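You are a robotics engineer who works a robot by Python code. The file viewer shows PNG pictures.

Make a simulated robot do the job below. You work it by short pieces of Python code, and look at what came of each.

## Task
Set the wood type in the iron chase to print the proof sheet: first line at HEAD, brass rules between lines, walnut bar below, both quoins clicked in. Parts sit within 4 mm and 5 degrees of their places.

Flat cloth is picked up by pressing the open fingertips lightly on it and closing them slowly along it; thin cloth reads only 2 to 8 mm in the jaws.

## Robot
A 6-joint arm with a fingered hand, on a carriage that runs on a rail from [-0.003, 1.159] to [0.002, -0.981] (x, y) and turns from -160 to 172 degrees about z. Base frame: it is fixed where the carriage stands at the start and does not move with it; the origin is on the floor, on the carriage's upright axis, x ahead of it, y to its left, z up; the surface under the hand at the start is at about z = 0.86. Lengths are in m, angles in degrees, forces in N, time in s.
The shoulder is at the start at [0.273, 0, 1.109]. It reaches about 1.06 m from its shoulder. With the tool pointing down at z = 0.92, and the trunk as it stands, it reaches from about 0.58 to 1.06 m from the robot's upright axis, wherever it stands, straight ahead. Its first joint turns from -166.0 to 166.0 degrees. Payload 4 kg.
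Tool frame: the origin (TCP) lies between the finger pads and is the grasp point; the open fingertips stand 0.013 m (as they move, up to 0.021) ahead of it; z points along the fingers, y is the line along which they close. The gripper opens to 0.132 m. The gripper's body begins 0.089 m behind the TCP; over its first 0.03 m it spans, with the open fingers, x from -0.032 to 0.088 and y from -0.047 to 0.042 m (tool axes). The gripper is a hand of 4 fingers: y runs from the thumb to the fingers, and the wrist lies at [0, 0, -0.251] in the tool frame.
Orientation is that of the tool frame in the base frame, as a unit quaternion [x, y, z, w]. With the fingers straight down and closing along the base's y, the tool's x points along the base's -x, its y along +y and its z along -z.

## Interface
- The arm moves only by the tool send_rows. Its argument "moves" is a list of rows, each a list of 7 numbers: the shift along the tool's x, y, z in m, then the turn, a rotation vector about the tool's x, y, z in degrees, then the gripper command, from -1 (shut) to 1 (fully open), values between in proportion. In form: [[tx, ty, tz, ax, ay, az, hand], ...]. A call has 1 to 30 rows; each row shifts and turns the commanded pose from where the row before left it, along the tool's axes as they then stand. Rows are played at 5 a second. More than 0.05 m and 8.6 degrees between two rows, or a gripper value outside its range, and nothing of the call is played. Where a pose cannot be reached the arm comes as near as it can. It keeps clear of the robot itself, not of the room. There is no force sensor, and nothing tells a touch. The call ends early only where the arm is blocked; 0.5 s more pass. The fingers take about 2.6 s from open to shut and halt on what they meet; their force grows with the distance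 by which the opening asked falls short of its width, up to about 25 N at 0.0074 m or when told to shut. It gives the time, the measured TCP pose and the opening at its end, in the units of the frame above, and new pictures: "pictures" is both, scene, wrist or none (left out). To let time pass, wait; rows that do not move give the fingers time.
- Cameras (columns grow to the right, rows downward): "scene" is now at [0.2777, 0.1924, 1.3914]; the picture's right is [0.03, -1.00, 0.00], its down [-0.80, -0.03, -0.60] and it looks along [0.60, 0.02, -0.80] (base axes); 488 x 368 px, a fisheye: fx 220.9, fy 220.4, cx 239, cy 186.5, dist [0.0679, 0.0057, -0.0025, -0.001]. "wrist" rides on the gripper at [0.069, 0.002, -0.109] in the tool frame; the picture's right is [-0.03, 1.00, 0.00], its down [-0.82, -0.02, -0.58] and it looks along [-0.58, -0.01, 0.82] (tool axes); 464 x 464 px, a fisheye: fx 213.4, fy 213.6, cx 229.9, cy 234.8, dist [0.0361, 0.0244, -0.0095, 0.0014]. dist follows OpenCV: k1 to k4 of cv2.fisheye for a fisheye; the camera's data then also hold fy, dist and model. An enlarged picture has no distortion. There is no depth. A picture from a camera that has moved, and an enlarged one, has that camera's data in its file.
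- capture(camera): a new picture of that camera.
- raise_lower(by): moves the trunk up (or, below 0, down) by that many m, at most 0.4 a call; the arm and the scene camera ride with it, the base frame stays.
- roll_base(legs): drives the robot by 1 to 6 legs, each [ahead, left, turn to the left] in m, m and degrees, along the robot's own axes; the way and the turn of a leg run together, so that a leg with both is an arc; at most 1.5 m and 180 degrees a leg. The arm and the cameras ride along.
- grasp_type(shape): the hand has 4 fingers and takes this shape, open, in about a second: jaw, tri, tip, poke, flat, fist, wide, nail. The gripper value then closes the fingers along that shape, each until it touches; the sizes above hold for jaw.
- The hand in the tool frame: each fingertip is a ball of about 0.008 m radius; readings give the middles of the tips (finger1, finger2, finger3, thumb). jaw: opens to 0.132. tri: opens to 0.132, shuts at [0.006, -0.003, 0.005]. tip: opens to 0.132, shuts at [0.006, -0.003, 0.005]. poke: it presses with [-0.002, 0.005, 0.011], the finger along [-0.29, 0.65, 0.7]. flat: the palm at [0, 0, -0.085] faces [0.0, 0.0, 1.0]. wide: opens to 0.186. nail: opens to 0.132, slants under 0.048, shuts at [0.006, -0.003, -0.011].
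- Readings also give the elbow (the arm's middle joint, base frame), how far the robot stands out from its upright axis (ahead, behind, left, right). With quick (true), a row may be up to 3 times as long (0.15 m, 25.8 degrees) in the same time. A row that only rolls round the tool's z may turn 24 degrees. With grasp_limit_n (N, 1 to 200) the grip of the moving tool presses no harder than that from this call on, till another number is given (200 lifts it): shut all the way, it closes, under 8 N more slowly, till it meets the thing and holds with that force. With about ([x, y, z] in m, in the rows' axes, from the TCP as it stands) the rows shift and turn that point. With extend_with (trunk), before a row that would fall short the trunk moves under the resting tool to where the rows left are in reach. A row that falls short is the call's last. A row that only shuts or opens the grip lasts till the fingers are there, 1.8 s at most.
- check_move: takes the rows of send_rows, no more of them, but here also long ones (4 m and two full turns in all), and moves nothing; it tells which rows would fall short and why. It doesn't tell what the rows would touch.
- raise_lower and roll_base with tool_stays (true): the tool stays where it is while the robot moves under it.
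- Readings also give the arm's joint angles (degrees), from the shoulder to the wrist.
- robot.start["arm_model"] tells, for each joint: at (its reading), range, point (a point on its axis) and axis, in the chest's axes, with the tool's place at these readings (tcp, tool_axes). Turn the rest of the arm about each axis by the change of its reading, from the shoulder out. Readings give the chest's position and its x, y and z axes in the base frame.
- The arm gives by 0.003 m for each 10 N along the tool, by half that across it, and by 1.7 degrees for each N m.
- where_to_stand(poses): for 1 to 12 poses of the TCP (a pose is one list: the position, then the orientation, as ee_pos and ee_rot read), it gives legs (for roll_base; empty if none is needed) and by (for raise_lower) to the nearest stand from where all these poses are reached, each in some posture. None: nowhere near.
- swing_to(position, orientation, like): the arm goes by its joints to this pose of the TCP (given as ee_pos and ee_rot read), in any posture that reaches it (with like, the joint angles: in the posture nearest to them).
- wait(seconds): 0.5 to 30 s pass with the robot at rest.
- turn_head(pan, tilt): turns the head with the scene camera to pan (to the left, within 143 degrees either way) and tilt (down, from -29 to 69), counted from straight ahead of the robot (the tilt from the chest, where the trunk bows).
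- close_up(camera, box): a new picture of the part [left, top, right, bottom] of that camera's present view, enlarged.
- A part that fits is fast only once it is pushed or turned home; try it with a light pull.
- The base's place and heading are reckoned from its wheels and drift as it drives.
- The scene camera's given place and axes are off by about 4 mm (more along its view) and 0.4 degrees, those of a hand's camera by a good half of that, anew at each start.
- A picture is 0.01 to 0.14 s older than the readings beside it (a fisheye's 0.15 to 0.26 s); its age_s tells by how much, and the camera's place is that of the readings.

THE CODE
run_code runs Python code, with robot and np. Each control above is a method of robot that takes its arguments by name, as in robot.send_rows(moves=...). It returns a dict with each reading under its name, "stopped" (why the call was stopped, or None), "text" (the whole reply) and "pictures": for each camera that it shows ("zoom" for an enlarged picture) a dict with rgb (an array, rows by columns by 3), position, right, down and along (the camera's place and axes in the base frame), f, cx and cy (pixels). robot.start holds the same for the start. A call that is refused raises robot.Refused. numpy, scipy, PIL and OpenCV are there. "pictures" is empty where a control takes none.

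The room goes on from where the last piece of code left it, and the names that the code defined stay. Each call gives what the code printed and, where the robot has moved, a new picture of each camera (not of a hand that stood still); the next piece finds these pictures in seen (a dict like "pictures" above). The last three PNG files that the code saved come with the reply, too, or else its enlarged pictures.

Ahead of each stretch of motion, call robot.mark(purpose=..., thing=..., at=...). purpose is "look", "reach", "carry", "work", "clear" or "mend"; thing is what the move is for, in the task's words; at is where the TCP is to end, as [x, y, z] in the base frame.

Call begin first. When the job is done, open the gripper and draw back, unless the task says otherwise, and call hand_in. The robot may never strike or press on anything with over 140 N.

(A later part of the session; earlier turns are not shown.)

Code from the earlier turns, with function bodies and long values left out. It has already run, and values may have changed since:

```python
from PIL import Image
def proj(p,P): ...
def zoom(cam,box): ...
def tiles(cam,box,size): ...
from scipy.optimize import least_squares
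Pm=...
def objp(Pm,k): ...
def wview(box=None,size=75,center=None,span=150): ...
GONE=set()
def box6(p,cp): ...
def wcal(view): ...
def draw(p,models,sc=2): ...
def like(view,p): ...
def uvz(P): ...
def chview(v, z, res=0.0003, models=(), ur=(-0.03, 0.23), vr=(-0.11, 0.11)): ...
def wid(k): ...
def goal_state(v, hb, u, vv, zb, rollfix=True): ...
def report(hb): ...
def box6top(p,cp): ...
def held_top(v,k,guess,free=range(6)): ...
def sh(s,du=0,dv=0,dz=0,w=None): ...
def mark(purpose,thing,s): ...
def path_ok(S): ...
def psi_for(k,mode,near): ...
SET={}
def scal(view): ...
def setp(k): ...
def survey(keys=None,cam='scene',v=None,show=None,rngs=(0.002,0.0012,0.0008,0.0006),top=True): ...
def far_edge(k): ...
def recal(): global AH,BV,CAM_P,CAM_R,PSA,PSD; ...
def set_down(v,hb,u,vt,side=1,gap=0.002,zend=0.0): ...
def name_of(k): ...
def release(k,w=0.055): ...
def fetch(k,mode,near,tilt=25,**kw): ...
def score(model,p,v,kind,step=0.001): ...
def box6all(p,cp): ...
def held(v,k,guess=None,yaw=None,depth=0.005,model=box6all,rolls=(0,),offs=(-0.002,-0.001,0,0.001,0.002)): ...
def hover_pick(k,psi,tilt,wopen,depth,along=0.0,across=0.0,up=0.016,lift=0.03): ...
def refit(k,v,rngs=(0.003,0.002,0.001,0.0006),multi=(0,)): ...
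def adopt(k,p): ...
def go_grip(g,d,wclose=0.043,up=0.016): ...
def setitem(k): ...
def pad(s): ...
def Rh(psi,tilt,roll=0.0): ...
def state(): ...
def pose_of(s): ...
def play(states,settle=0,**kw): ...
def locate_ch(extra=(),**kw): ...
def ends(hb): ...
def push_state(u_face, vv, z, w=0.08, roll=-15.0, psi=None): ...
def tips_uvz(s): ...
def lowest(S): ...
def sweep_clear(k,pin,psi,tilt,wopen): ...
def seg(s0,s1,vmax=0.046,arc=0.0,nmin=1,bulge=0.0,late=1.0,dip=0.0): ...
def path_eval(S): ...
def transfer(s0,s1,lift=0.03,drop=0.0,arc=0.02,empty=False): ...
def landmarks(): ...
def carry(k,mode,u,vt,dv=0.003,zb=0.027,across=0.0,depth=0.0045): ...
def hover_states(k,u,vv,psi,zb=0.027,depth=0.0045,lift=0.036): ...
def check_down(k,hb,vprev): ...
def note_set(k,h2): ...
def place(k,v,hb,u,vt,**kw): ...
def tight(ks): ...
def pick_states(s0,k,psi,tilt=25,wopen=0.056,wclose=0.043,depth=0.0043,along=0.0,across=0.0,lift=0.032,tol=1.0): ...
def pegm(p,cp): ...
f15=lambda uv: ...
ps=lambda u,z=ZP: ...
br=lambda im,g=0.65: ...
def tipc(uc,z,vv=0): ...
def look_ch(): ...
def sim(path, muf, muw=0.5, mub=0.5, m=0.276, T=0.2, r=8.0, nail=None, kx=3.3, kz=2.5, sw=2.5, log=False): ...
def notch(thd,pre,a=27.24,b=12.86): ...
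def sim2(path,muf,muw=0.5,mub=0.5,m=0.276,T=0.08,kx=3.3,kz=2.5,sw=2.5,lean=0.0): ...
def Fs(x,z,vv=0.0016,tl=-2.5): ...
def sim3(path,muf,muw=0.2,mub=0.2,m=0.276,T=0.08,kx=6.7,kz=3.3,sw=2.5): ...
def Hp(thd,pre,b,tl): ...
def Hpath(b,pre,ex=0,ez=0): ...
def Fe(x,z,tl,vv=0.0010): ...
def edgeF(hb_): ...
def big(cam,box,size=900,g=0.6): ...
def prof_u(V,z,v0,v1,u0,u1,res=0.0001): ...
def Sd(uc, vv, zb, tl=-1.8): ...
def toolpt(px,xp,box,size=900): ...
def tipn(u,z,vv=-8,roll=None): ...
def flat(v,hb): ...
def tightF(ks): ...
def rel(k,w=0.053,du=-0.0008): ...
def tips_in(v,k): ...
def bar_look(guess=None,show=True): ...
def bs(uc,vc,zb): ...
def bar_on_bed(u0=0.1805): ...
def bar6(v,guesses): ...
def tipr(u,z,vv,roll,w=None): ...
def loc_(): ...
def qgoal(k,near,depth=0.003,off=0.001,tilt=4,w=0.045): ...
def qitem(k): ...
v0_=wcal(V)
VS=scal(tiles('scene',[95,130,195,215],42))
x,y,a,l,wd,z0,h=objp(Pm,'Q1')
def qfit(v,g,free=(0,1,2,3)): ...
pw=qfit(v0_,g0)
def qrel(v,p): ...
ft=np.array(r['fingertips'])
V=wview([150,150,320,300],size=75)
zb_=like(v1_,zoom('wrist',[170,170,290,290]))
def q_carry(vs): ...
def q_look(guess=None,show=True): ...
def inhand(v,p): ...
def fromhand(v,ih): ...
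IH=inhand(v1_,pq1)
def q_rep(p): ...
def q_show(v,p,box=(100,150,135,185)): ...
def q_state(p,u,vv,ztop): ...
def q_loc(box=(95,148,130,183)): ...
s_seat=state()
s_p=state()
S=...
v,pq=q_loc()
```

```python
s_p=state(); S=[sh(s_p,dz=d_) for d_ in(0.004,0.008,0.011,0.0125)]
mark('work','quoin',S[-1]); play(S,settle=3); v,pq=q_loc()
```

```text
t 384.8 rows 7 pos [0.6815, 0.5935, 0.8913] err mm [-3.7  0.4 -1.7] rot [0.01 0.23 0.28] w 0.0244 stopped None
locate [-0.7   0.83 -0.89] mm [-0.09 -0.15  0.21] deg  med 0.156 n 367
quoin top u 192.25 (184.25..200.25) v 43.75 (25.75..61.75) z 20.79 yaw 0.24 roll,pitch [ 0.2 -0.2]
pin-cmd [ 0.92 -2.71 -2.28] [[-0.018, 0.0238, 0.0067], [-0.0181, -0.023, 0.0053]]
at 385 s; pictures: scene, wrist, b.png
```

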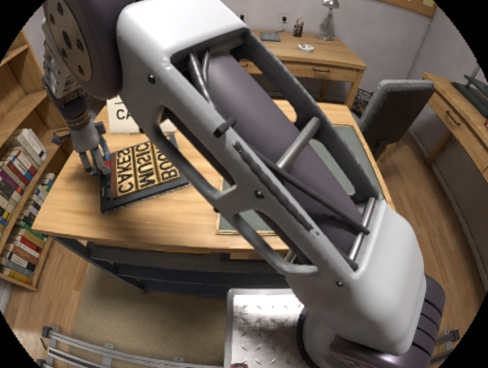

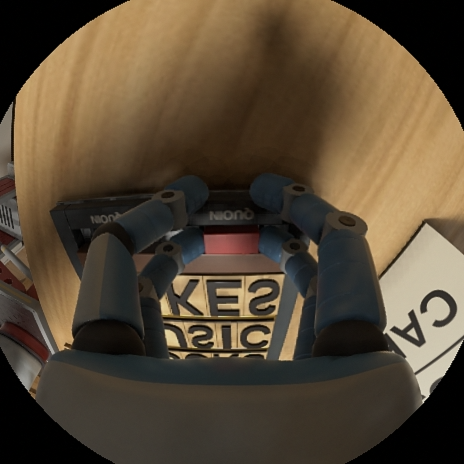

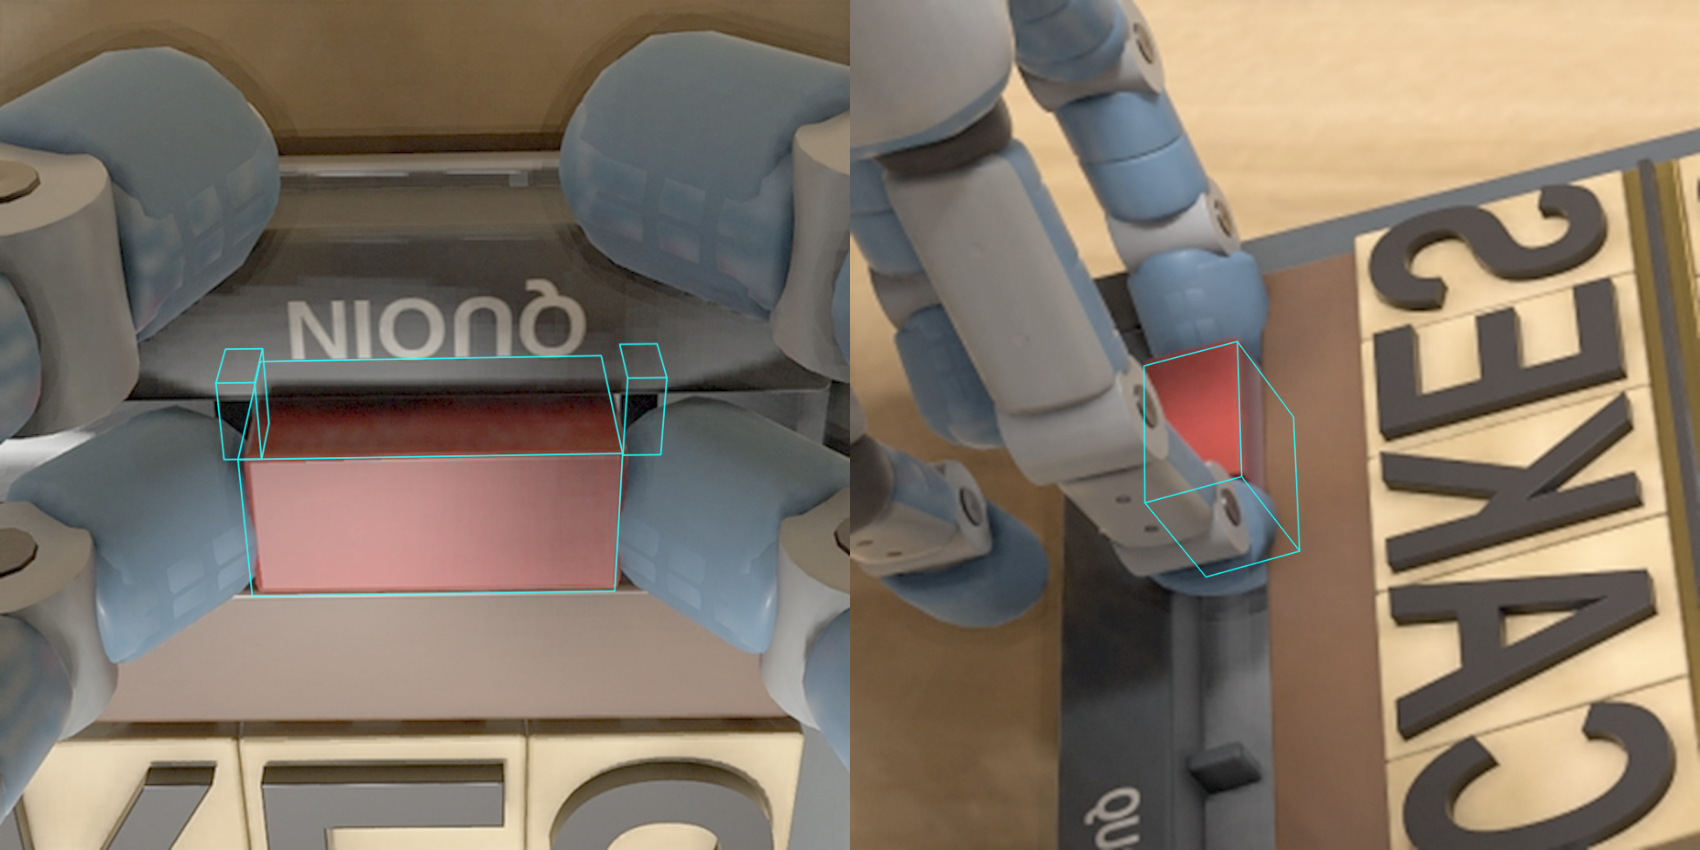

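```python
s_n=sh(state(),dz=-0.002,dv=0.0007); s_o=sh(s_n,w=0.045)
Pm['Q2x'],Pm['Q2y']=0.7708-0.0035*0.493/0.42,-0.1112+0.0035*0.304/0.42
gq=qgoal('Q2',-61); up=0.018
S=[sh(s_o,dz=0.004),sh(s_o,dz=0.014),sh(s_o,dz=0.028)]+seg(sh(s_o,dz=0.038),sh(gq,dz=up+0.012),arc=0.015)+[sh(gq,dz=up+0.004),sh(gq,dz=up)]
print(len(S),[round((lowest([s])-Pm['czb'])*1000) for s in S]); assert path_ok(S)
mark('clear','quoin',sh(s_o,dz=0.03)); r=play([sh(s_n,w=0.034),s_o,s_o,s_o]); print(r['fingertips'])
ft=np.array(r['fingertips']); assert ft[1,1]-ft[2,1]-0.016>0.039
mark('reach','quoin',gq); play(S,settle=4)
V=wview([120,120,340,330],size=75); v0_=wcal(V)
x,y,a,l,wd,z0,h=objp(Pm,'Q2'); pw=qfit(v0_,[x,y,z0+h,a,0,0,l,wd,h]); print(np.round(pw[:2],4),round((pw[2]-z0)*1000,2),np.degrees(pw[3]),np.degrees(a)); print(qrel(v0_,pw))
zb_=like(v0_,zoom('wrist',[170,170,290,290])); Image.fromarray(br(draw(zb_,[(box6top,pw)],2),0.5)).save('b.png')
VS=scal(tiles('scene',[95,130,195,215],42)); SET['Q1']=(0.1926,0.04475,0); survey(['Q1','BAR'],v=VS,show='a.png',rngs=(0.001,0.0006))
```

```text
22 [23, 33, 47, 61, 64, 66, 67, 68, 68, 68, 68, 68, 67, 65, 64, 62, 60, 57, 53, 49, 41, 37]
joint margins [108.  70.  28. 159.  51. 127.] max step 7.7 min |j6| None end [ 13.  21. 116.   4.  47. -45.]
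t 386.7 rows 4 pos [0.6828, 0.5936, 0.89] err mm [-3.   0.2 -1. ] rot [-0.05  0.13  0.28] w 0.0413 stopped None
[[0.0181, 0.03, 0.0062], [-0.0173, 0.024, 0.0038], [-0.0183, -0.0243, 0.0048], [0.0192, -0.03, 0.005]]
Traceback (most recent call last):
  File "code151", line 7, in <module>
    ft=np.array(r['fingertips']); assert ft[1,1]-ft[2,1]-0.016>0.039
                                         ^^^^^^^^^^^^^^^^^^^^^^^^^^^
AssertionError
at 387 s; pictures: scene, wrist
```

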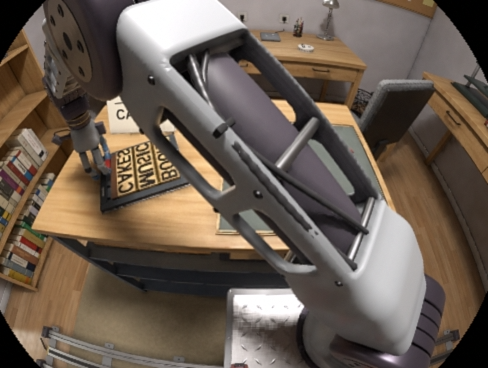

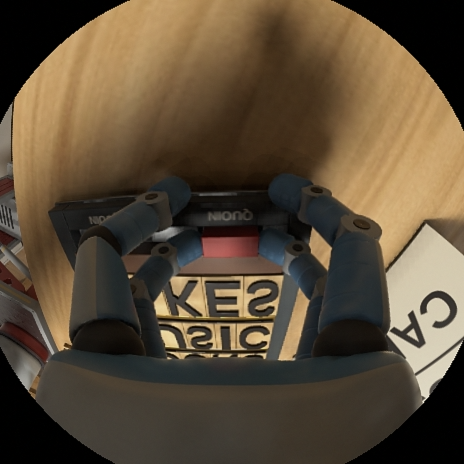

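```python
s_o=sh(s_n,w=0.051,dz=0.0005)
mark('clear','quoin',sh(s_o,dz=0.03)); r=play([s_o,s_o,s_o]); print(r['fingertips'])
v,pq=q_loc()
```

```text
t 387.8 rows 3 pos [0.6828, 0.5935, 0.8902] err mm [-3.   0.1 -1.3] rot [-0.05  0.13  0.28] w 0.0503 stopped None
[[0.0172, 0.0327, 0.0046], [-0.0179, 0.0315, 0.0051], [-0.0185, -0.033, 0.0051], [0.0189, -0.0337, 0.0051]]
locate [ 0.73  0.79 -0.74] mm [-0.06  0.02  0.2 ] deg  med 0.171 n 406
quoin top u 192.74 (184.74..200.74) v 44.79 (26.79..62.79) z 20.42 yaw 0.23 roll,pitch [ 0.1 -0.2]
pin-cmd [ 1.41 -2.37 -1.15] [[-0.0179, 0.0315, 0.0051], [-0.0185, -0.033, 0.0051]]
at 388 s; pictures: scene, wrist, b.png
```

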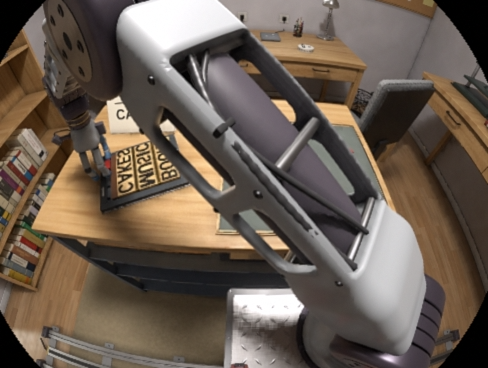

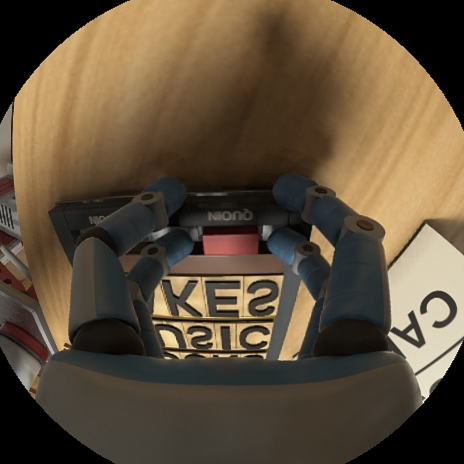

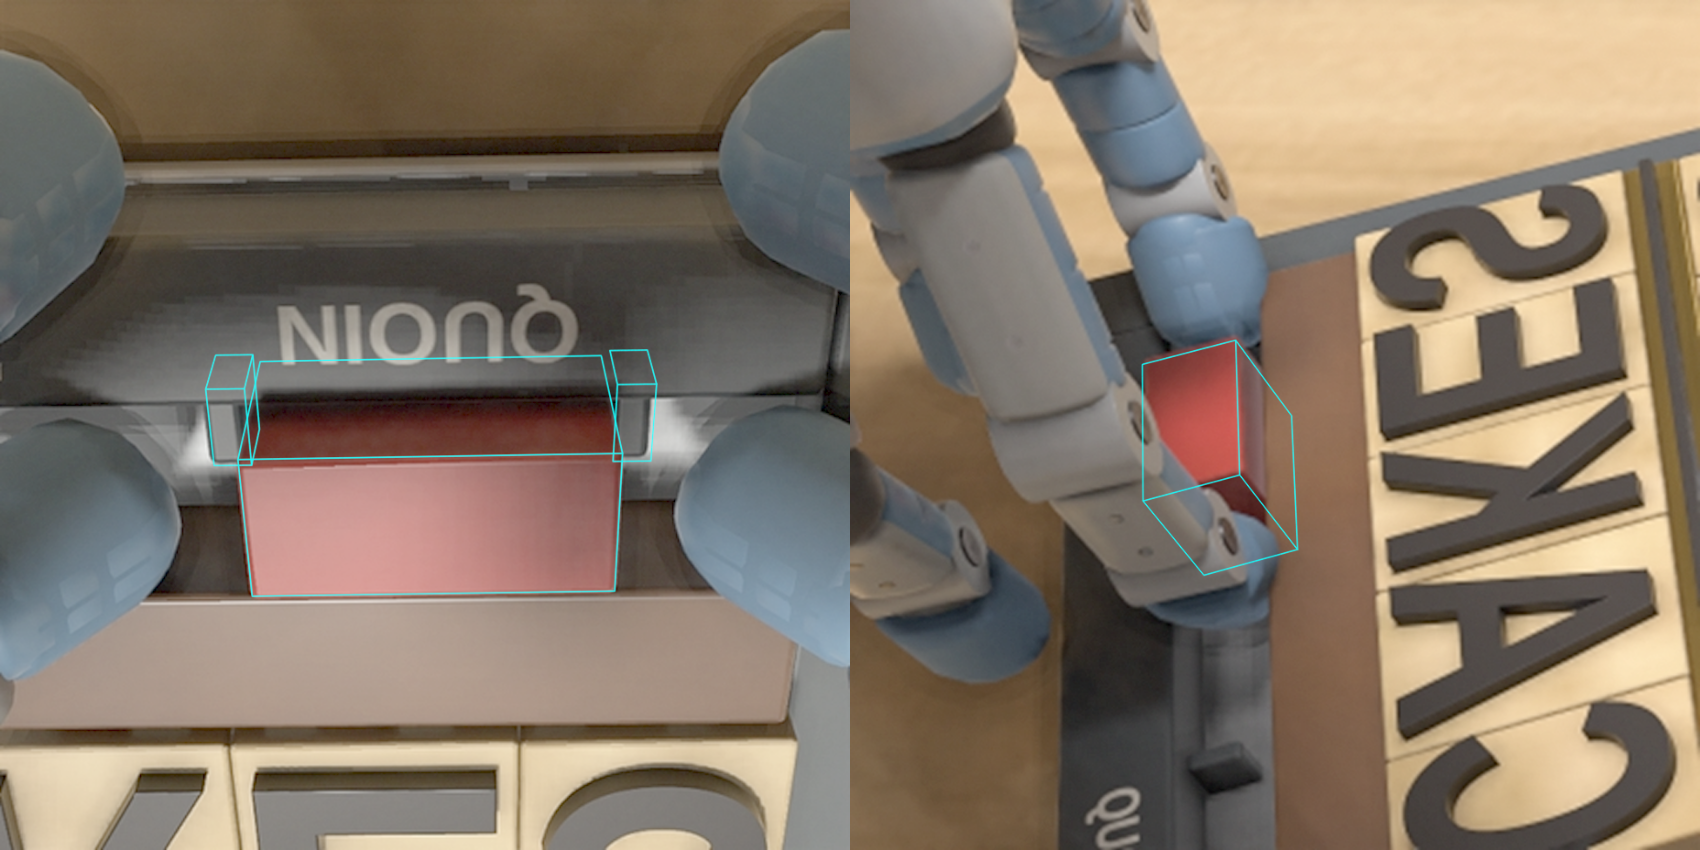

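```python
S=[sh(s_o,dz=0.004),sh(s_o,dz=0.014),sh(s_o,dz=0.028)]+seg(sh(s_o,dz=0.038),sh(gq,dz=up+0.012),arc=0.015)+[sh(gq,dz=up+0.004),sh(gq,dz=up)]
assert path_ok(S)
mark('reach','quoin',gq); play(S,settle=4)
V=wview([120,120,340,330],size=75); v0_=wcal(V)
x,y,a,l,wd,z0,h=objp(Pm,'Q2'); pw=qfit(v0_,[x,y,z0+h,a,0,0,l,wd,h]); print(np.round(pw[:2],4),(x,y),round((pw[2]-z0)*1000,2),np.degrees(pw[3]),np.degrees(a)); print(qrel(v0_,pw))
zb_=like(v0_,zoom('wrist',[180,180,280,280])); Image.fromarray(br(draw(zb_,[(box6top,pw)],2),0.5)).save('b.png')
VS=scal(tiles('scene',[95,130,195,215],42)); SET['Q1']=(0.1926,0.04475,0); survey(['Q1','BAR'],v=VS,show='a.png',rngs=(0.001,0.0006))
```

```text
joint margins [108.  70.  28. 159.  50. 127.] max step 7.7 min |j6| None end [ 13.  21. 116.   4.  47. -45.]
t 393.1 rows 26 pos [0.7576, -0.0942, 0.9078] err mm [-1.1 -0.1 -0.4] rot [0.08 0.07 0.24] w 0.0452 stopped None
qfit score 75 med 0.039 [31 11 31 11]
[ 0.7672 -0.1082] (0.7666916666666667, -0.10866666666666666) 21.62 27.840695817274838 28.934368654106574
[[30.1, 36.7, 16.3], [30.9, 1.1, 12.5], [-31.2, -0.6, 12.1], [-32.2, 36.7, 15.9]]
Q1  u 192.6 (184.6..200.6) v 46.33 (28.40..64.25) yaw 0.43 med 0.05 [21  7 21  7]
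BAR u 173.8 (164.9..182.7) v -0.01 (-82.86..82.85) yaw -0.01 med 0.07 [103   9 107   9]
at 393 s; pictures: scene, wrist, b.png, a.png
```

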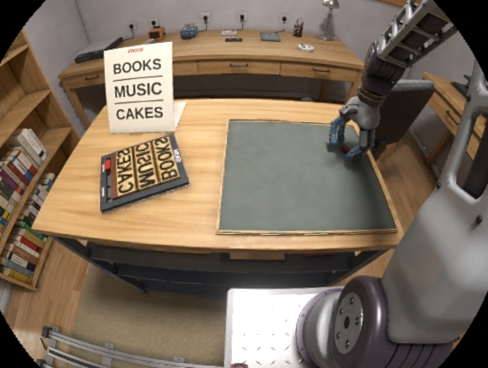

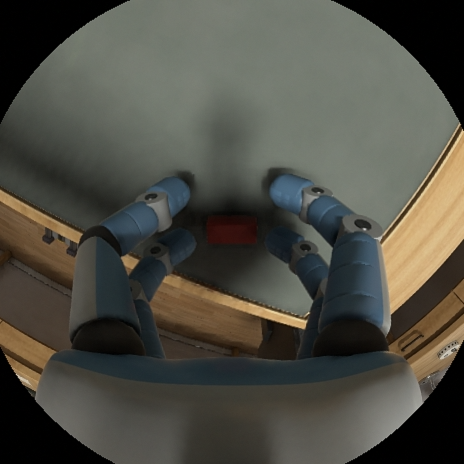

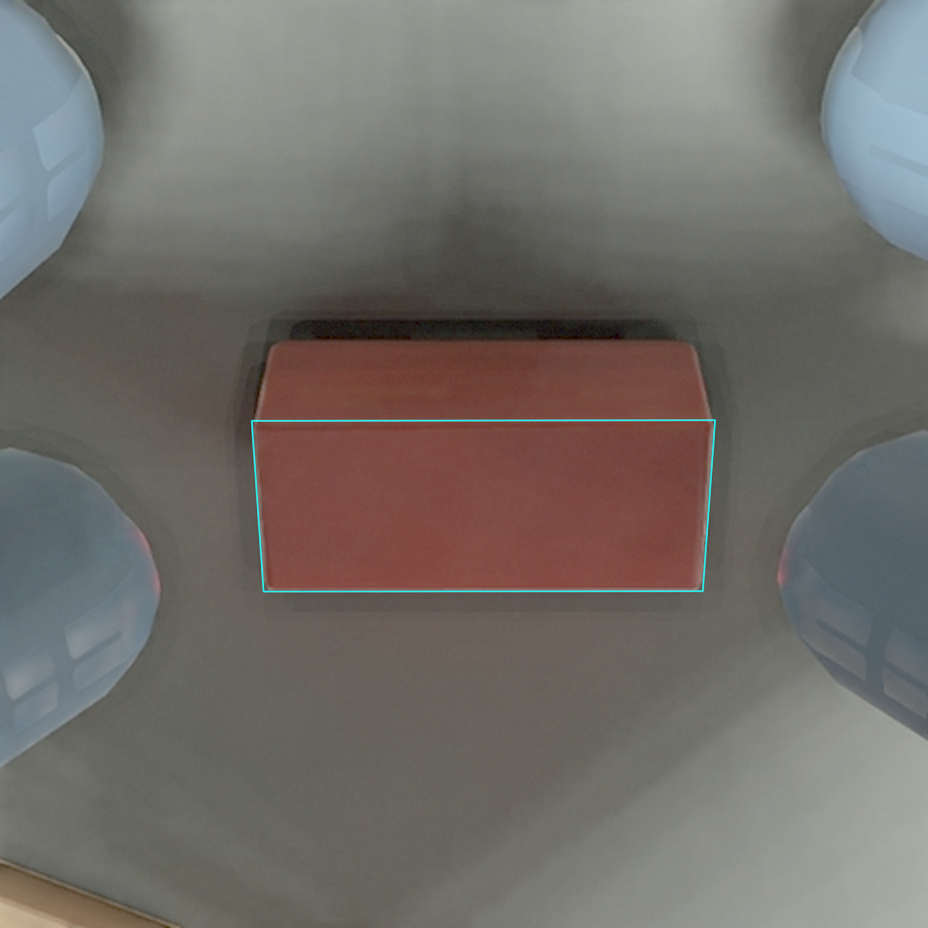

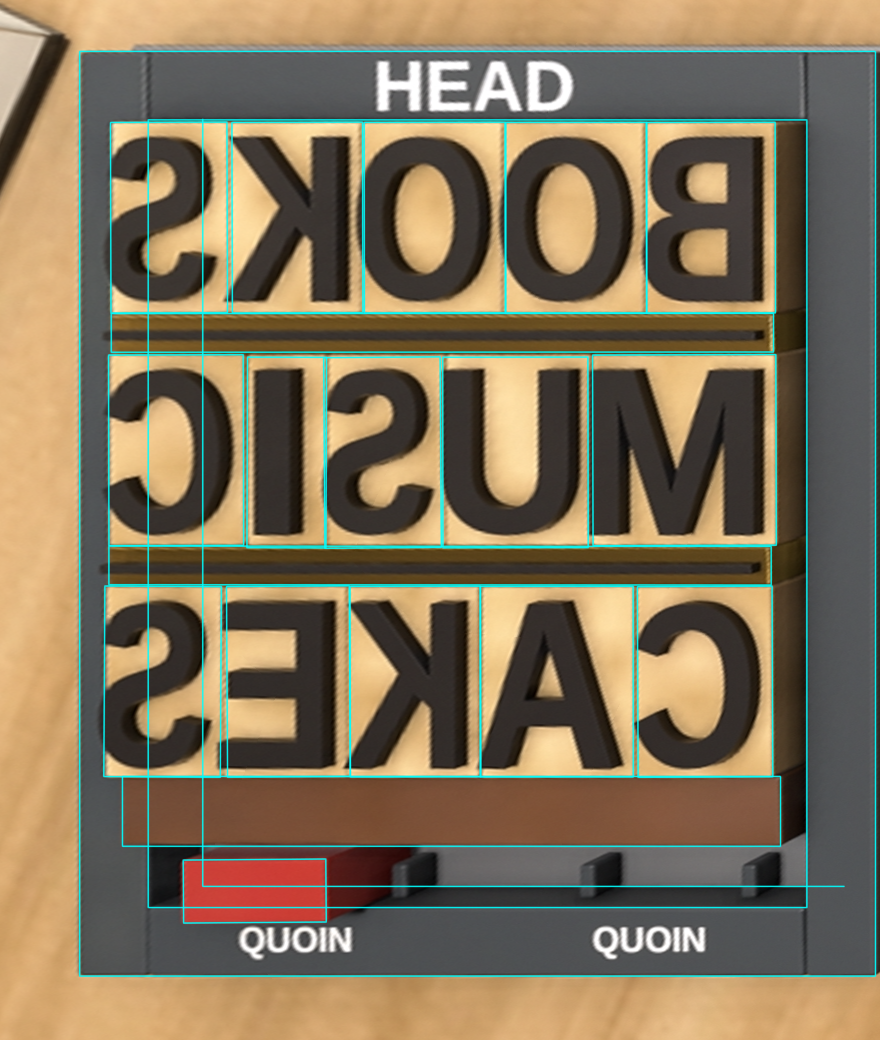

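```python
ex=Rh(gq[3],0).apply([1,0,0]); g2=sh(gq,dz=0.002); g2[:3]-=ex*0.0006; g2[3]-=1.2; c=sh(g2,w=0.027)
mark('reach','quoin',g2); r=play([sh(g2,dz=0.010),sh(g2,dz=0.004),sh(g2,dz=0.0005),g2,sh(g2,w=0.038),c,c,c]); ft=np.array(r['fingertips']); act=(ft[1,1]-ft[2,1]-0.016)*1000; print('active pair',round(act,1),'idle',round((ft[0,1]-ft[3,1]-0.016)*1000,1))
V=wview([150,150,320,300],size=75); v1_=wcal(V); g0=fromhand(v1_,IH); pq1=qfit(v1_,g0); print(qrel(v1_,pq1)); IH1=IH; IH=inhand(v1_,pq1); print(IH[0]*1000,IH1[0]*1000,(pq1[2]-Pm['ztray'])*1000)
zb_=like(v1_,zoom('wrist',[180,180,280,280])); Image.fromarray(br(draw(zb_,[(box6top,pq1)],2),0.5)).save('b.png')
```

```text
t 396.1 rows 8 pos [0.7588, -0.0954, 0.8909] err mm [-0.5 -0.9 -1.3] rot [0.17 0.04 0.45] w 0.028 stopped None
active pair 31.8 idle 27.0
qfit score 74 med 0.028 [31 11 31 11]
[[-20.6, -34.3, -0.6], [-24.0, 1.2, -3.8], [23.9, 1.0, -3.7], [22.4, -35.4, -0.1]]
[-16.81479625   0.44738697   2.11532866] [-17.04912293  -0.30454946   3.28921067] 22.87945364476873
at 396 s; pictures: scene, wrist, b.png
```

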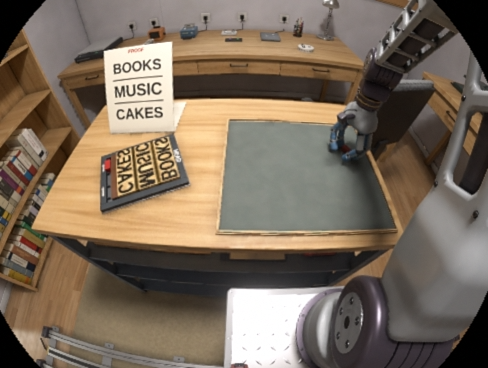

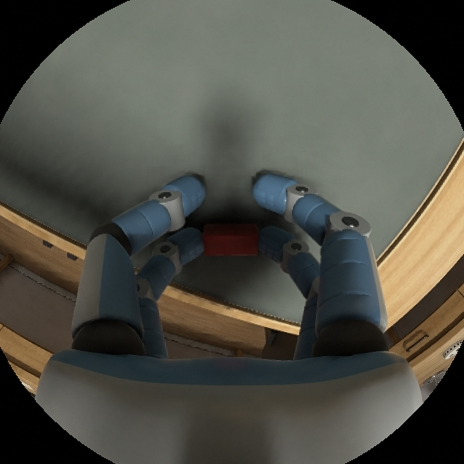

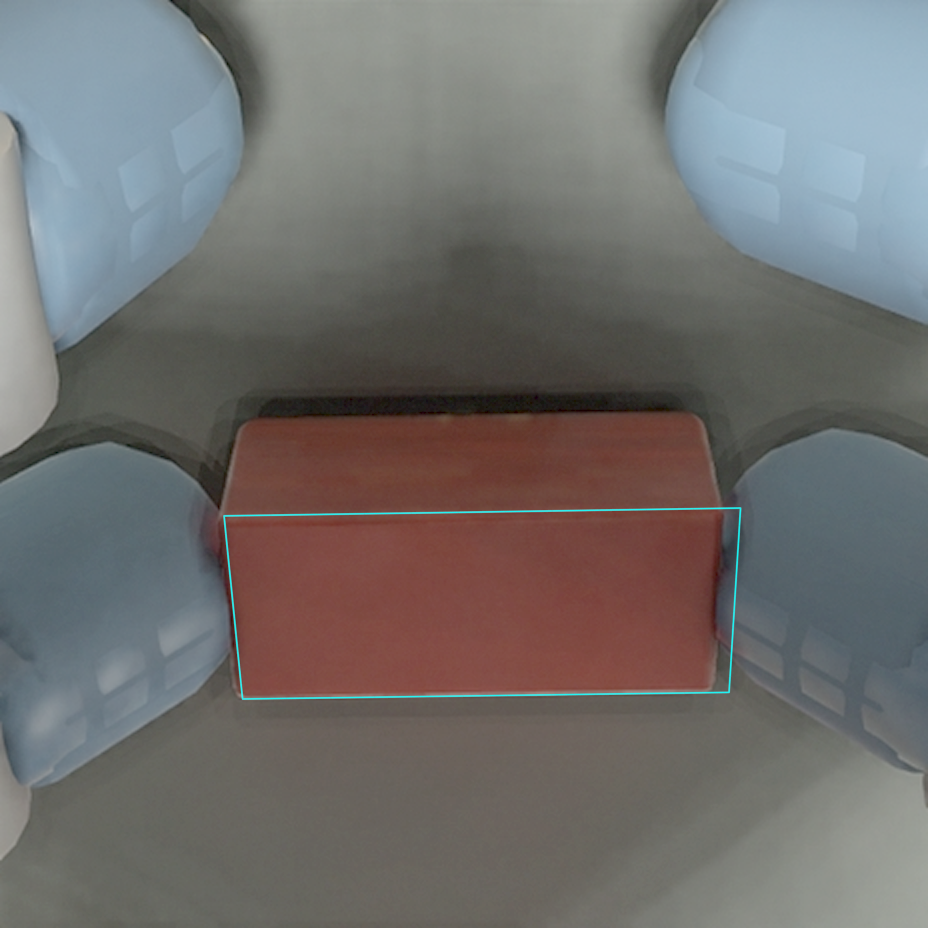

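```python
def from_corners(z,px,g,sc=2):
    uv=(np.array(px,float)+0.5)/sc-0.5
    def res(q):
        p=g.copy(); p[:4]=q; C=np.array([e[0] for e in box6(p,z['position'])[0][:4]]); P=proj(z,C)
        return np.concatenate([P[np.argmin(np.linalg.norm(P-t,axis=1))]-t for t in uv])
    s=least_squares(res,g[:4],x_scale=0.001); p=g.copy(); p[:4]=s.x; print('corner res',np.abs(s.fun).max().round(2)); return p
pq1=from_corners(zb_,[(219,515),(723,508),(715,691),(237,697)],pq1); IH=inhand(v1_,pq1); print(IH[0]*1000,(pq1[2]-Pm['ztray'])*1000,qrel(v1_,pq1))
r=q_carry(-0.0432); GONE.add('Q2'); v,pq=q_loc((85,168,120,203))
```

```text
corner res 0.79
[-18.40498112  -0.30241705   4.25366928] 20.635788443063575 [[-21.3, -35.8, 1.6], [-24.7, -0.2, -1.6], [23.1, -0.4, -1.5], [21.7, -36.8, 2.1]]
path (0, 1, 0)
joint margins [103.  81.  25. 159.  59. 128.] max step 6.0 min |j6| None end [-61.  37.  87.   4.  54.  34.]
[10, 22, 36, 48, 50, 53, 54, 55, 56, 56, 56, 56, 55, 54, 53, 51, 49, 46, 42, 38, 30, 24, 22]
t 401.9 rows 27 pos [0.6011, 0.5575, 0.9104] err mm [-1.3 -0.3 -0.3] rot [0.3  0.04 0.12] w 0.0281 stopped None
locate [ 1.01 -0.68  0.12] mm [-0.05  0.13  0.04] deg  med 0.108 n 492
quoin top u 192.29 (184.29..200.29) v -43.51 (-61.51..-25.51) z 39.88 yaw -0.05 roll,pitch [-0.1 -0.1]
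pin-cmd [ 0.95 -0.01  0.17] [[-0.0183, 0.0231, 0.0044], [-0.0182, -0.0224, 0.0047]]
at 402 s; pictures: scene, wrist, b.png
```

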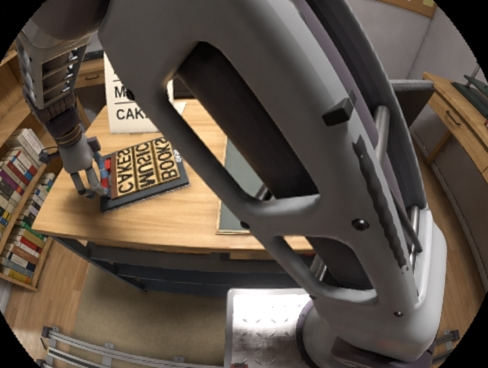

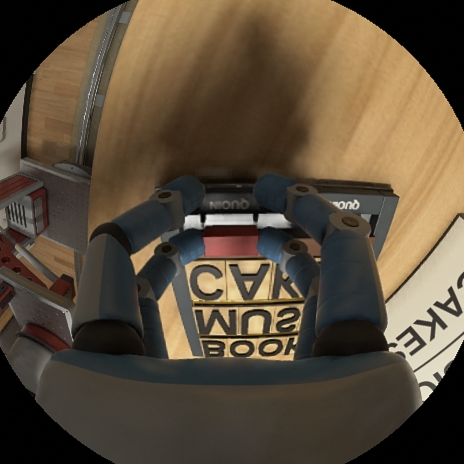

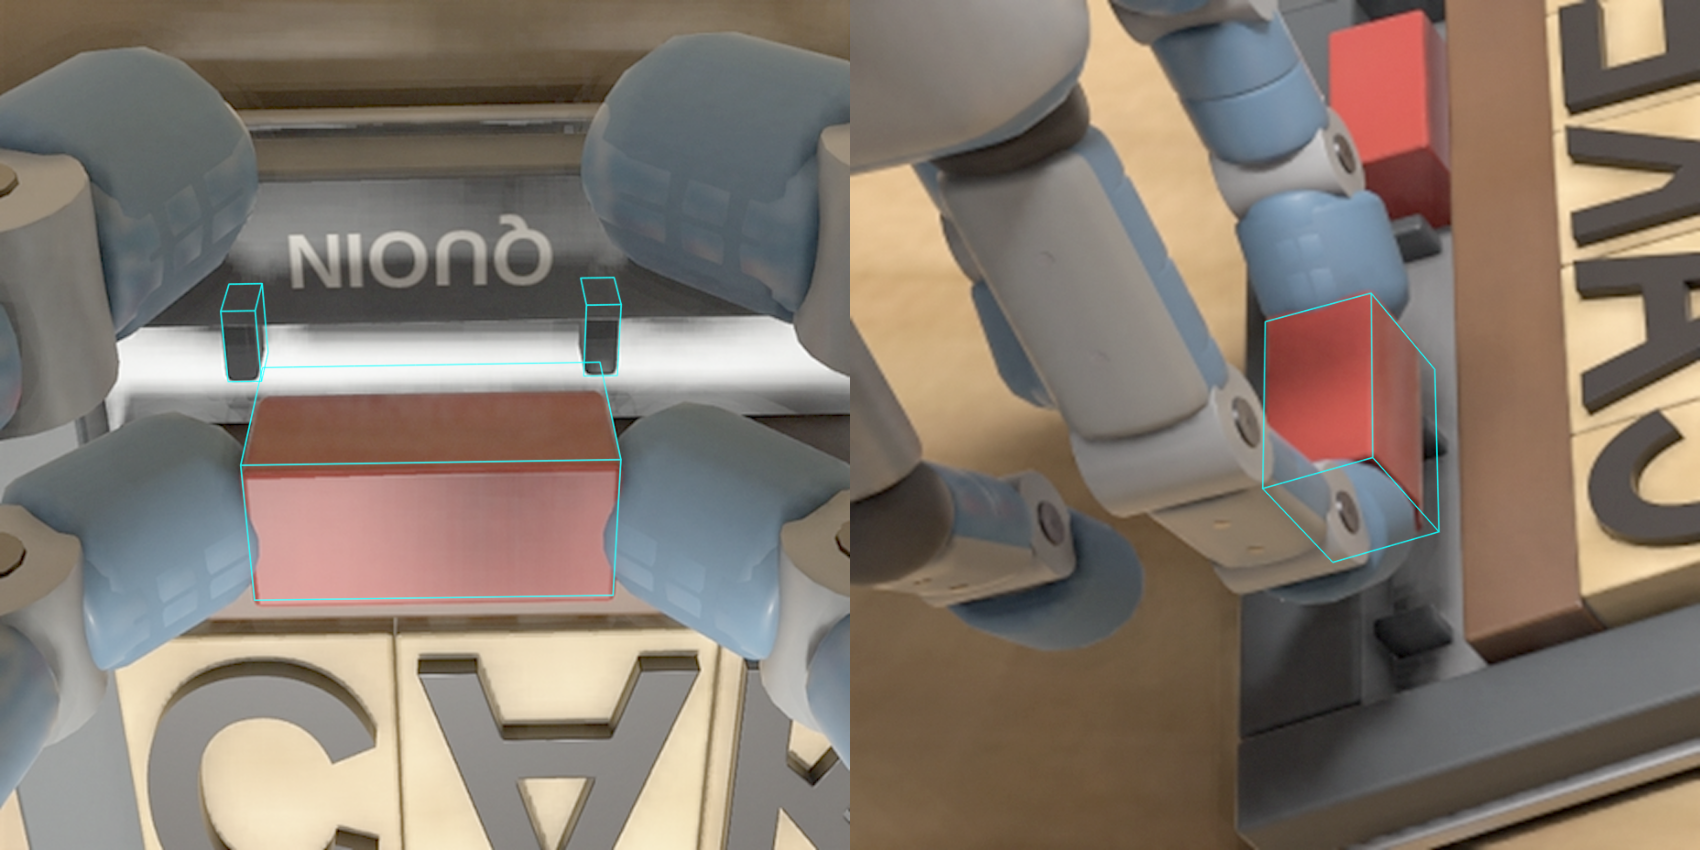

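```python
S=[q_state(pq,u,vv,z) for u,vv,z in((192.2,-44.2,38),(192.1,-44.8,34),(192.1,-44.8,29),(192.2,-44.8,24.5),(192.3,-44.8,21),(192.3,-44.8,19))]
for s in S: s[5]=0.024
mark('carry','quoin',S[-1]); play(S,settle=3); v,pq=q_loc((88,168,123,203))
```

```text
t 404.2 rows 9 pos [0.6002, 0.5582, 0.8907] err mm [-1.   0.9  0.9] rot [ 0.18 -0.15  0.06] w 0.0244 stopped None
locate [0.72 0.77 0.87] mm [-0.06  0.05  0.07] deg  med 0.09 n 483
quoin top u 192.42 (184.42..200.42) v -44.04 (-62.04..-26.04) z 20.01 yaw -0.10 roll,pitch [0.  0.1]
pin-cmd [1.06 0.75 1.18] [[-0.0184, 0.0236, 0.0055], [-0.0173, -0.0238, 0.0063]]
at 404 s; pictures: scene, wrist, b.png
```

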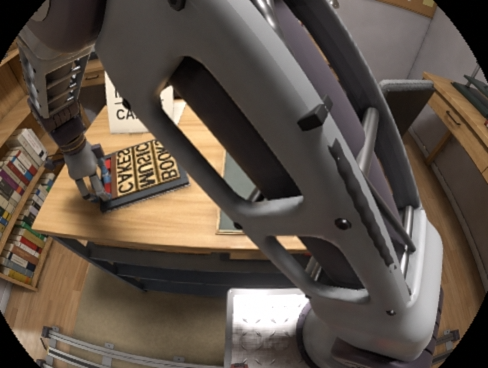

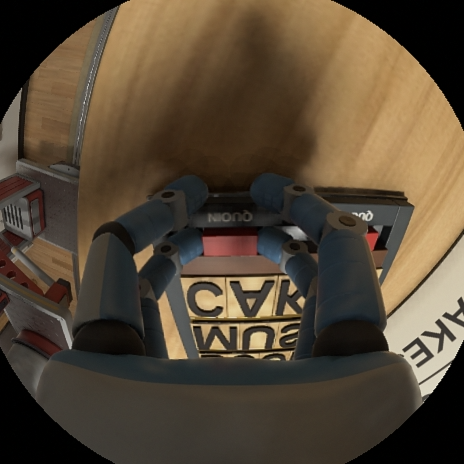

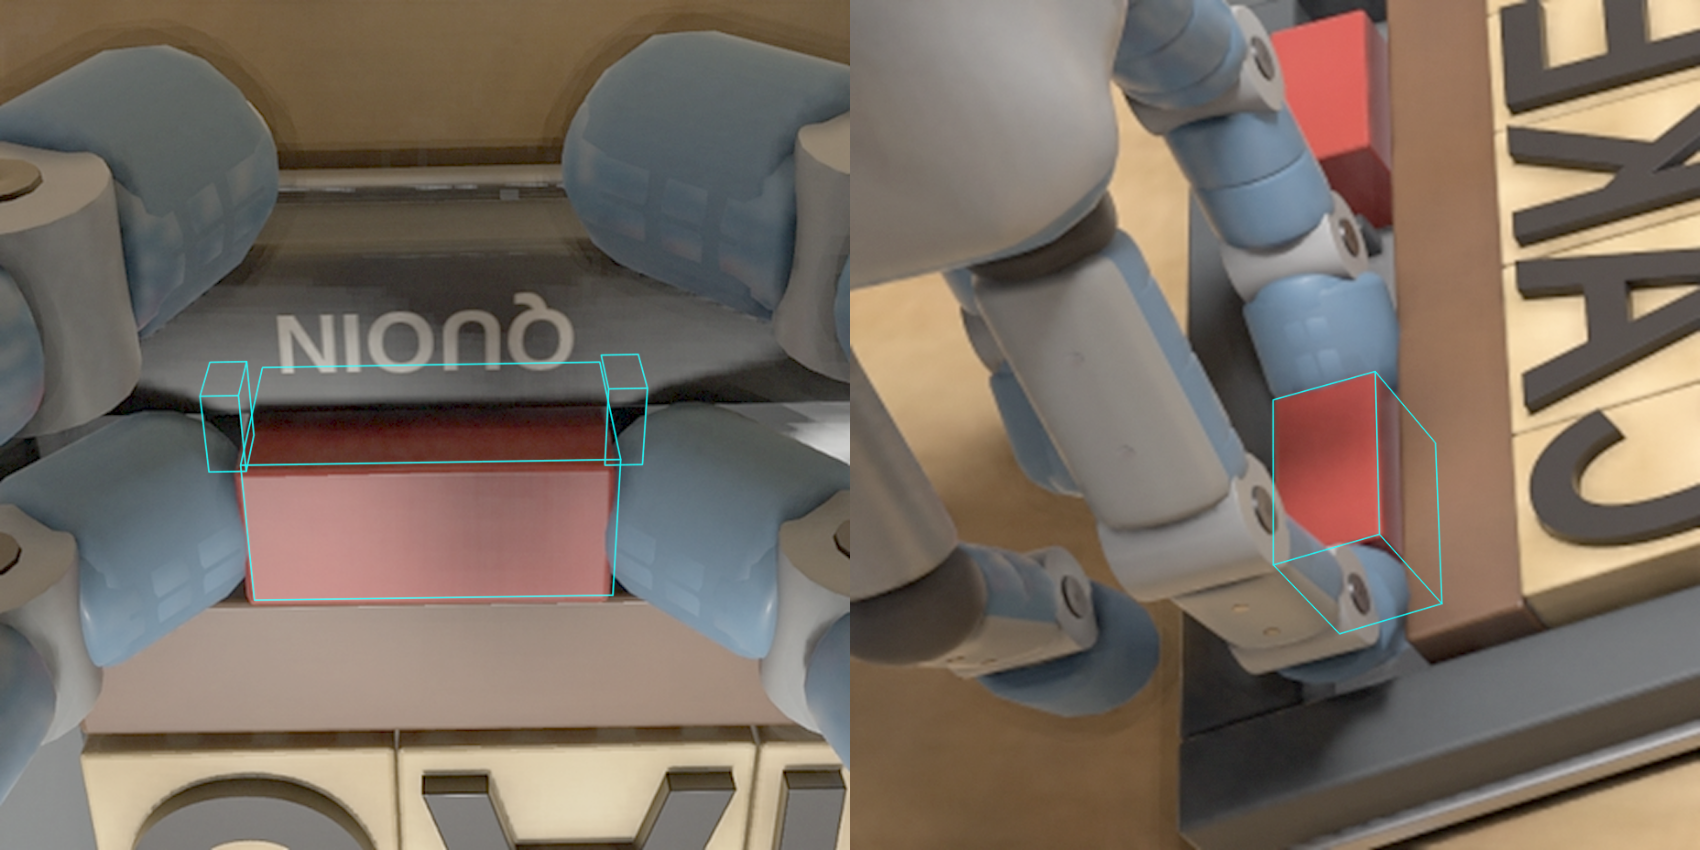

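```python
s_seat=state(); S=[sh(s_seat,dz=d_,dv=-0.0006) for d_ in(-0.003,-0.0062,-0.0085)]
mark('work','quoin',s_seat); play(S,settle=3); v,pq=q_loc((88,168,123,203))
```

```text
t 405.9 rows 6 pos [0.6014, 0.5576, 0.8892] err mm [0.8 0.5 7.9] rot [-0.07 -0.53  0.05] w 0.0249 stopped None
locate [ 1.1   0.98 -1.2 ] mm [-0.08  0.04  0.06] deg  med 0.101 n 506
quoin top u 192.68 (184.68..200.68) v -44.45 (-62.45..-26.45) z 19.21 yaw -0.06 roll,pitch [0.5 0.5]
pin-cmd [1.32 0.94 8.87] [[-0.0179, 0.0216, 0.0047], [-0.0173, -0.0238, 0.0063]]
at 406 s; pictures: scene, wrist, b.png
```

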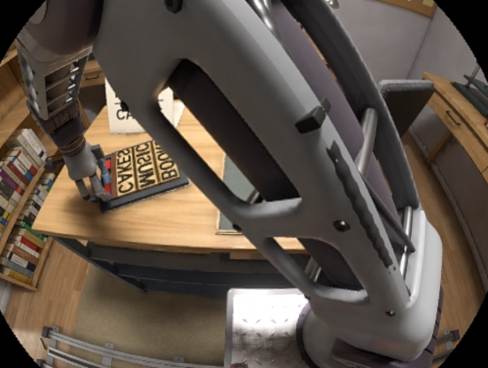

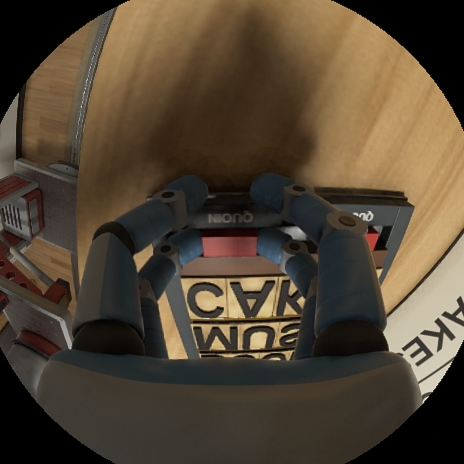

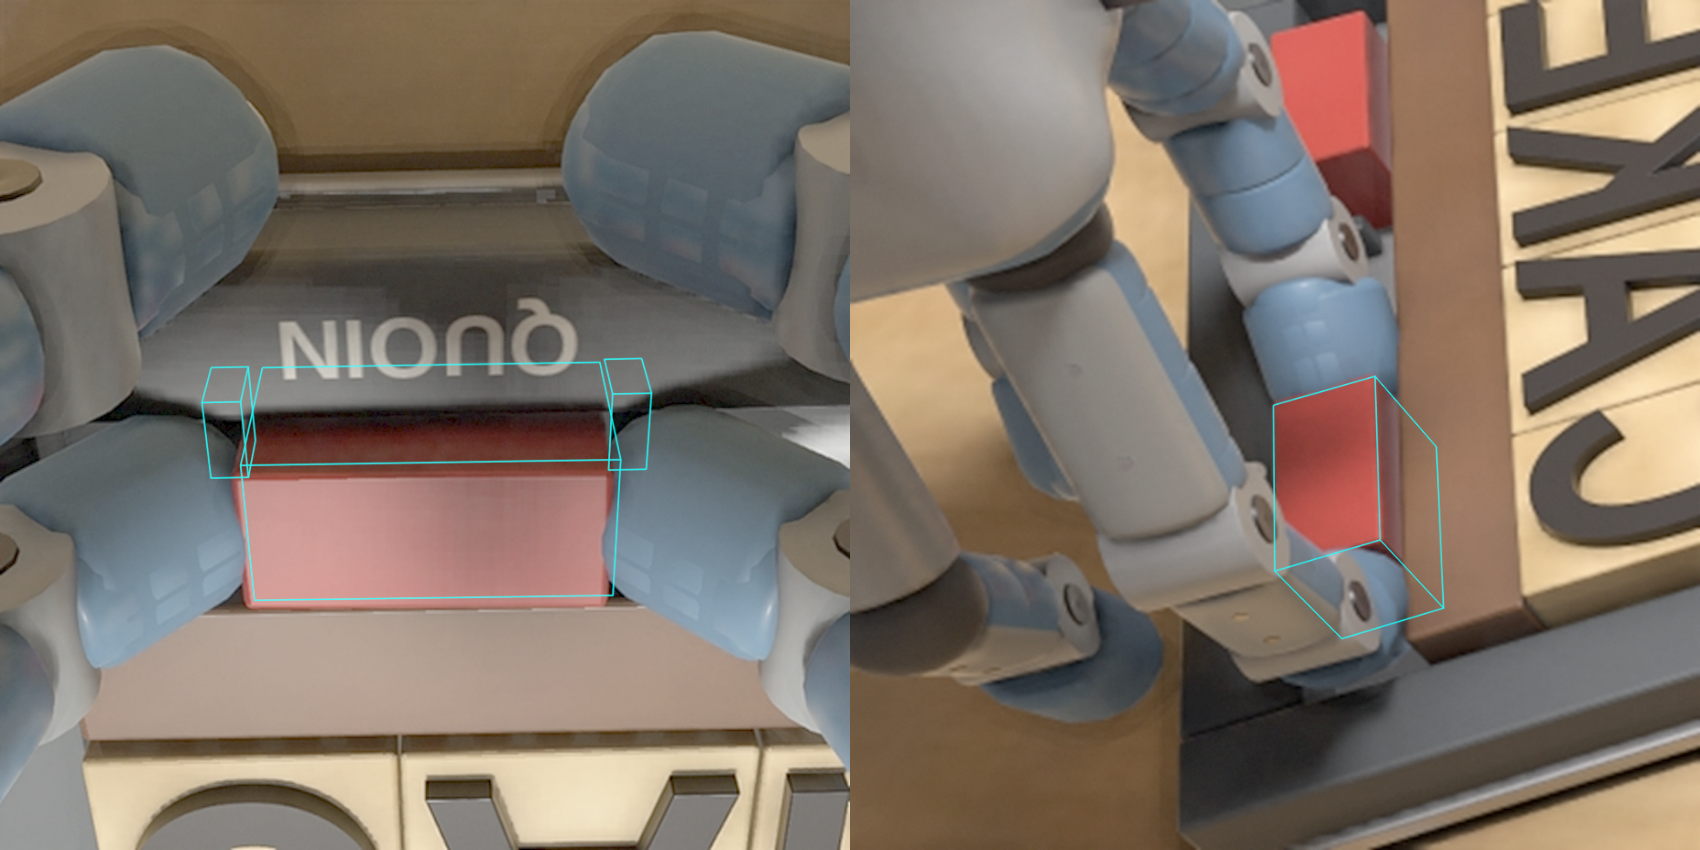

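```python
s_p=state(); S=[sh(s_p,dz=d_) for d_ in(0.004,0.008,0.0112,0.0128)]
mark('work','quoin',S[-1]); play(S,settle=3); v,pq=q_loc((88,168,123,203))
```

```text
t 407.8 rows 7 pos [0.5998, 0.5571, 0.8922] err mm [-0.8  0.  -1.9] rot [0.2  0.1  0.07] w 0.0235 stopped None
locate [ 1.15  0.49 -0.81] mm [-0.04  0.16  0.05] deg  med 0.111 n 514
quoin top u 192.34 (184.34..200.34) v -45.88 (-63.88..-27.88) z 22.23 yaw -0.09 roll,pitch [-0.1 -0.1]
pin-cmd [ 0.98 -0.49 -0.9 ] [[-0.0185, 0.0236, 0.0058], [-0.0187, -0.0212, 0.0059]]
at 408 s; pictures: scene, wrist, b.png
```

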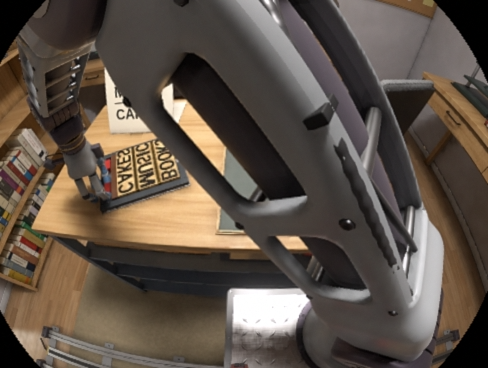

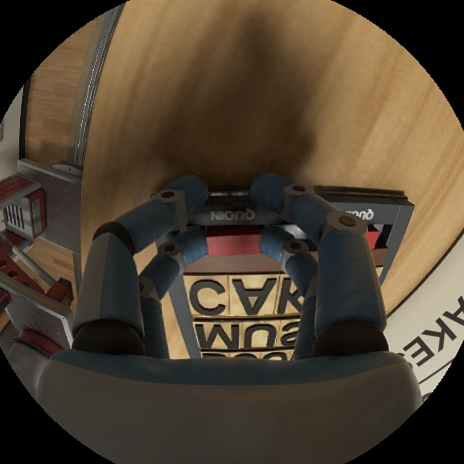

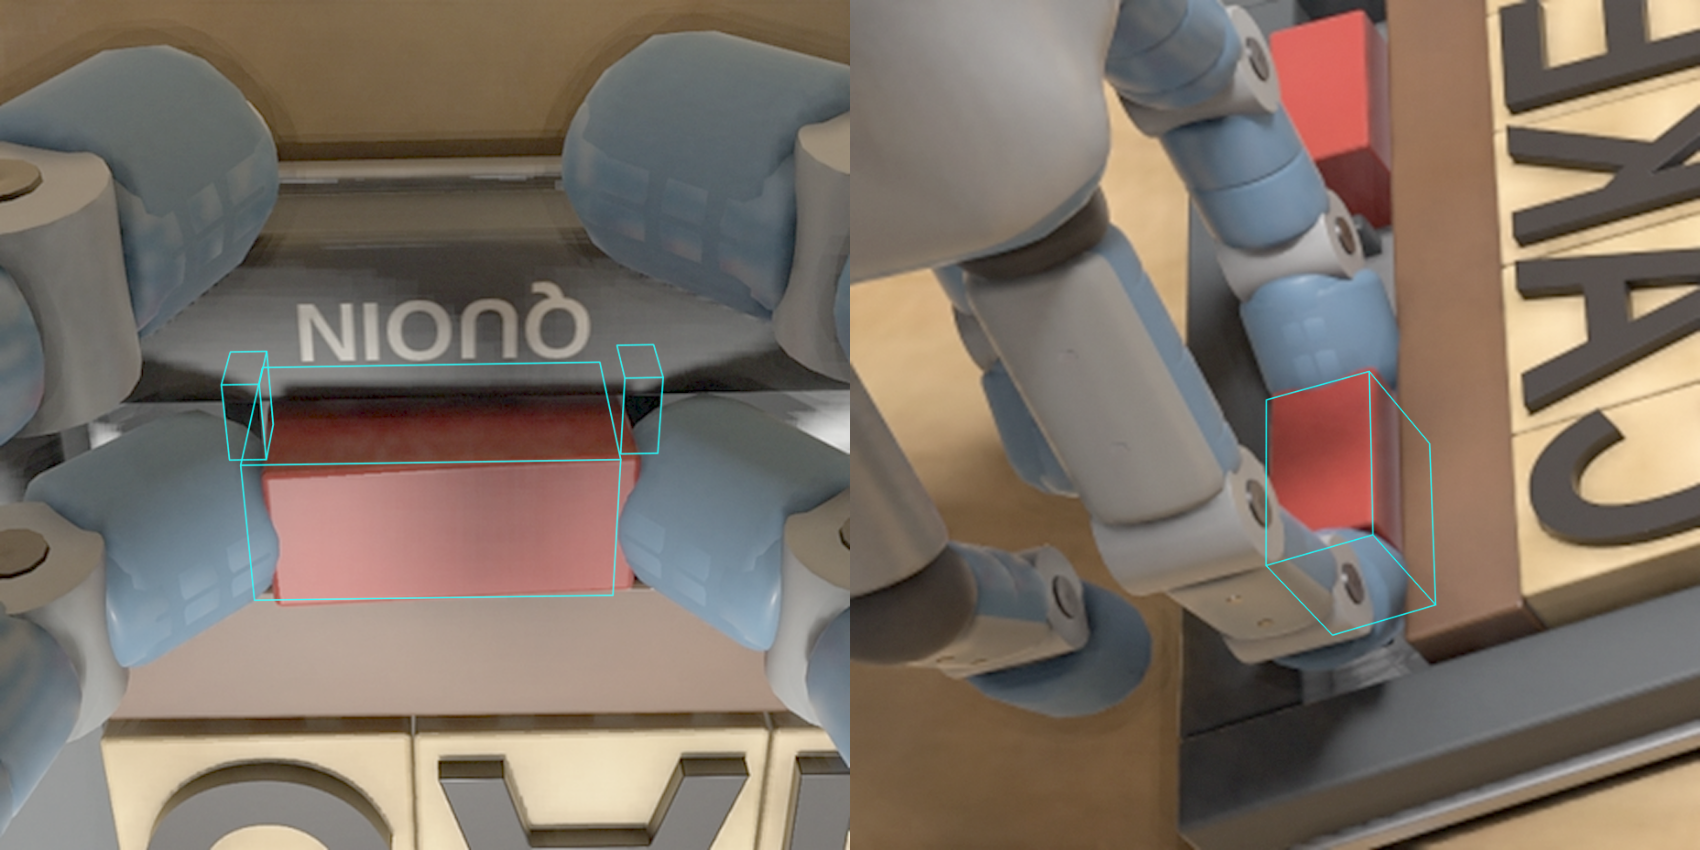

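```python
import inspect
print(state())
r=robot.capture(camera='wrist')
from PIL import Image
Image.fromarray(r['pictures']['wrist']['rgb']).resize((928,928),Image.LANCZOS).save('a.png')
r2=robot.capture(camera='scene')
Image.fromarray(r2['pictures']['scene']['rgb']).resize((976,736),Image.LANCZOS).save('b.png')
print(r['text'])
```

```text
[ 6.07783546e-01  5.40994023e-01  8.87883381e-01 -6.60471212e+01
  4.00000000e+00  2.40000000e-02  0.00000000e+00]
taken
at 408 s; pictures: a.png, b.png
```

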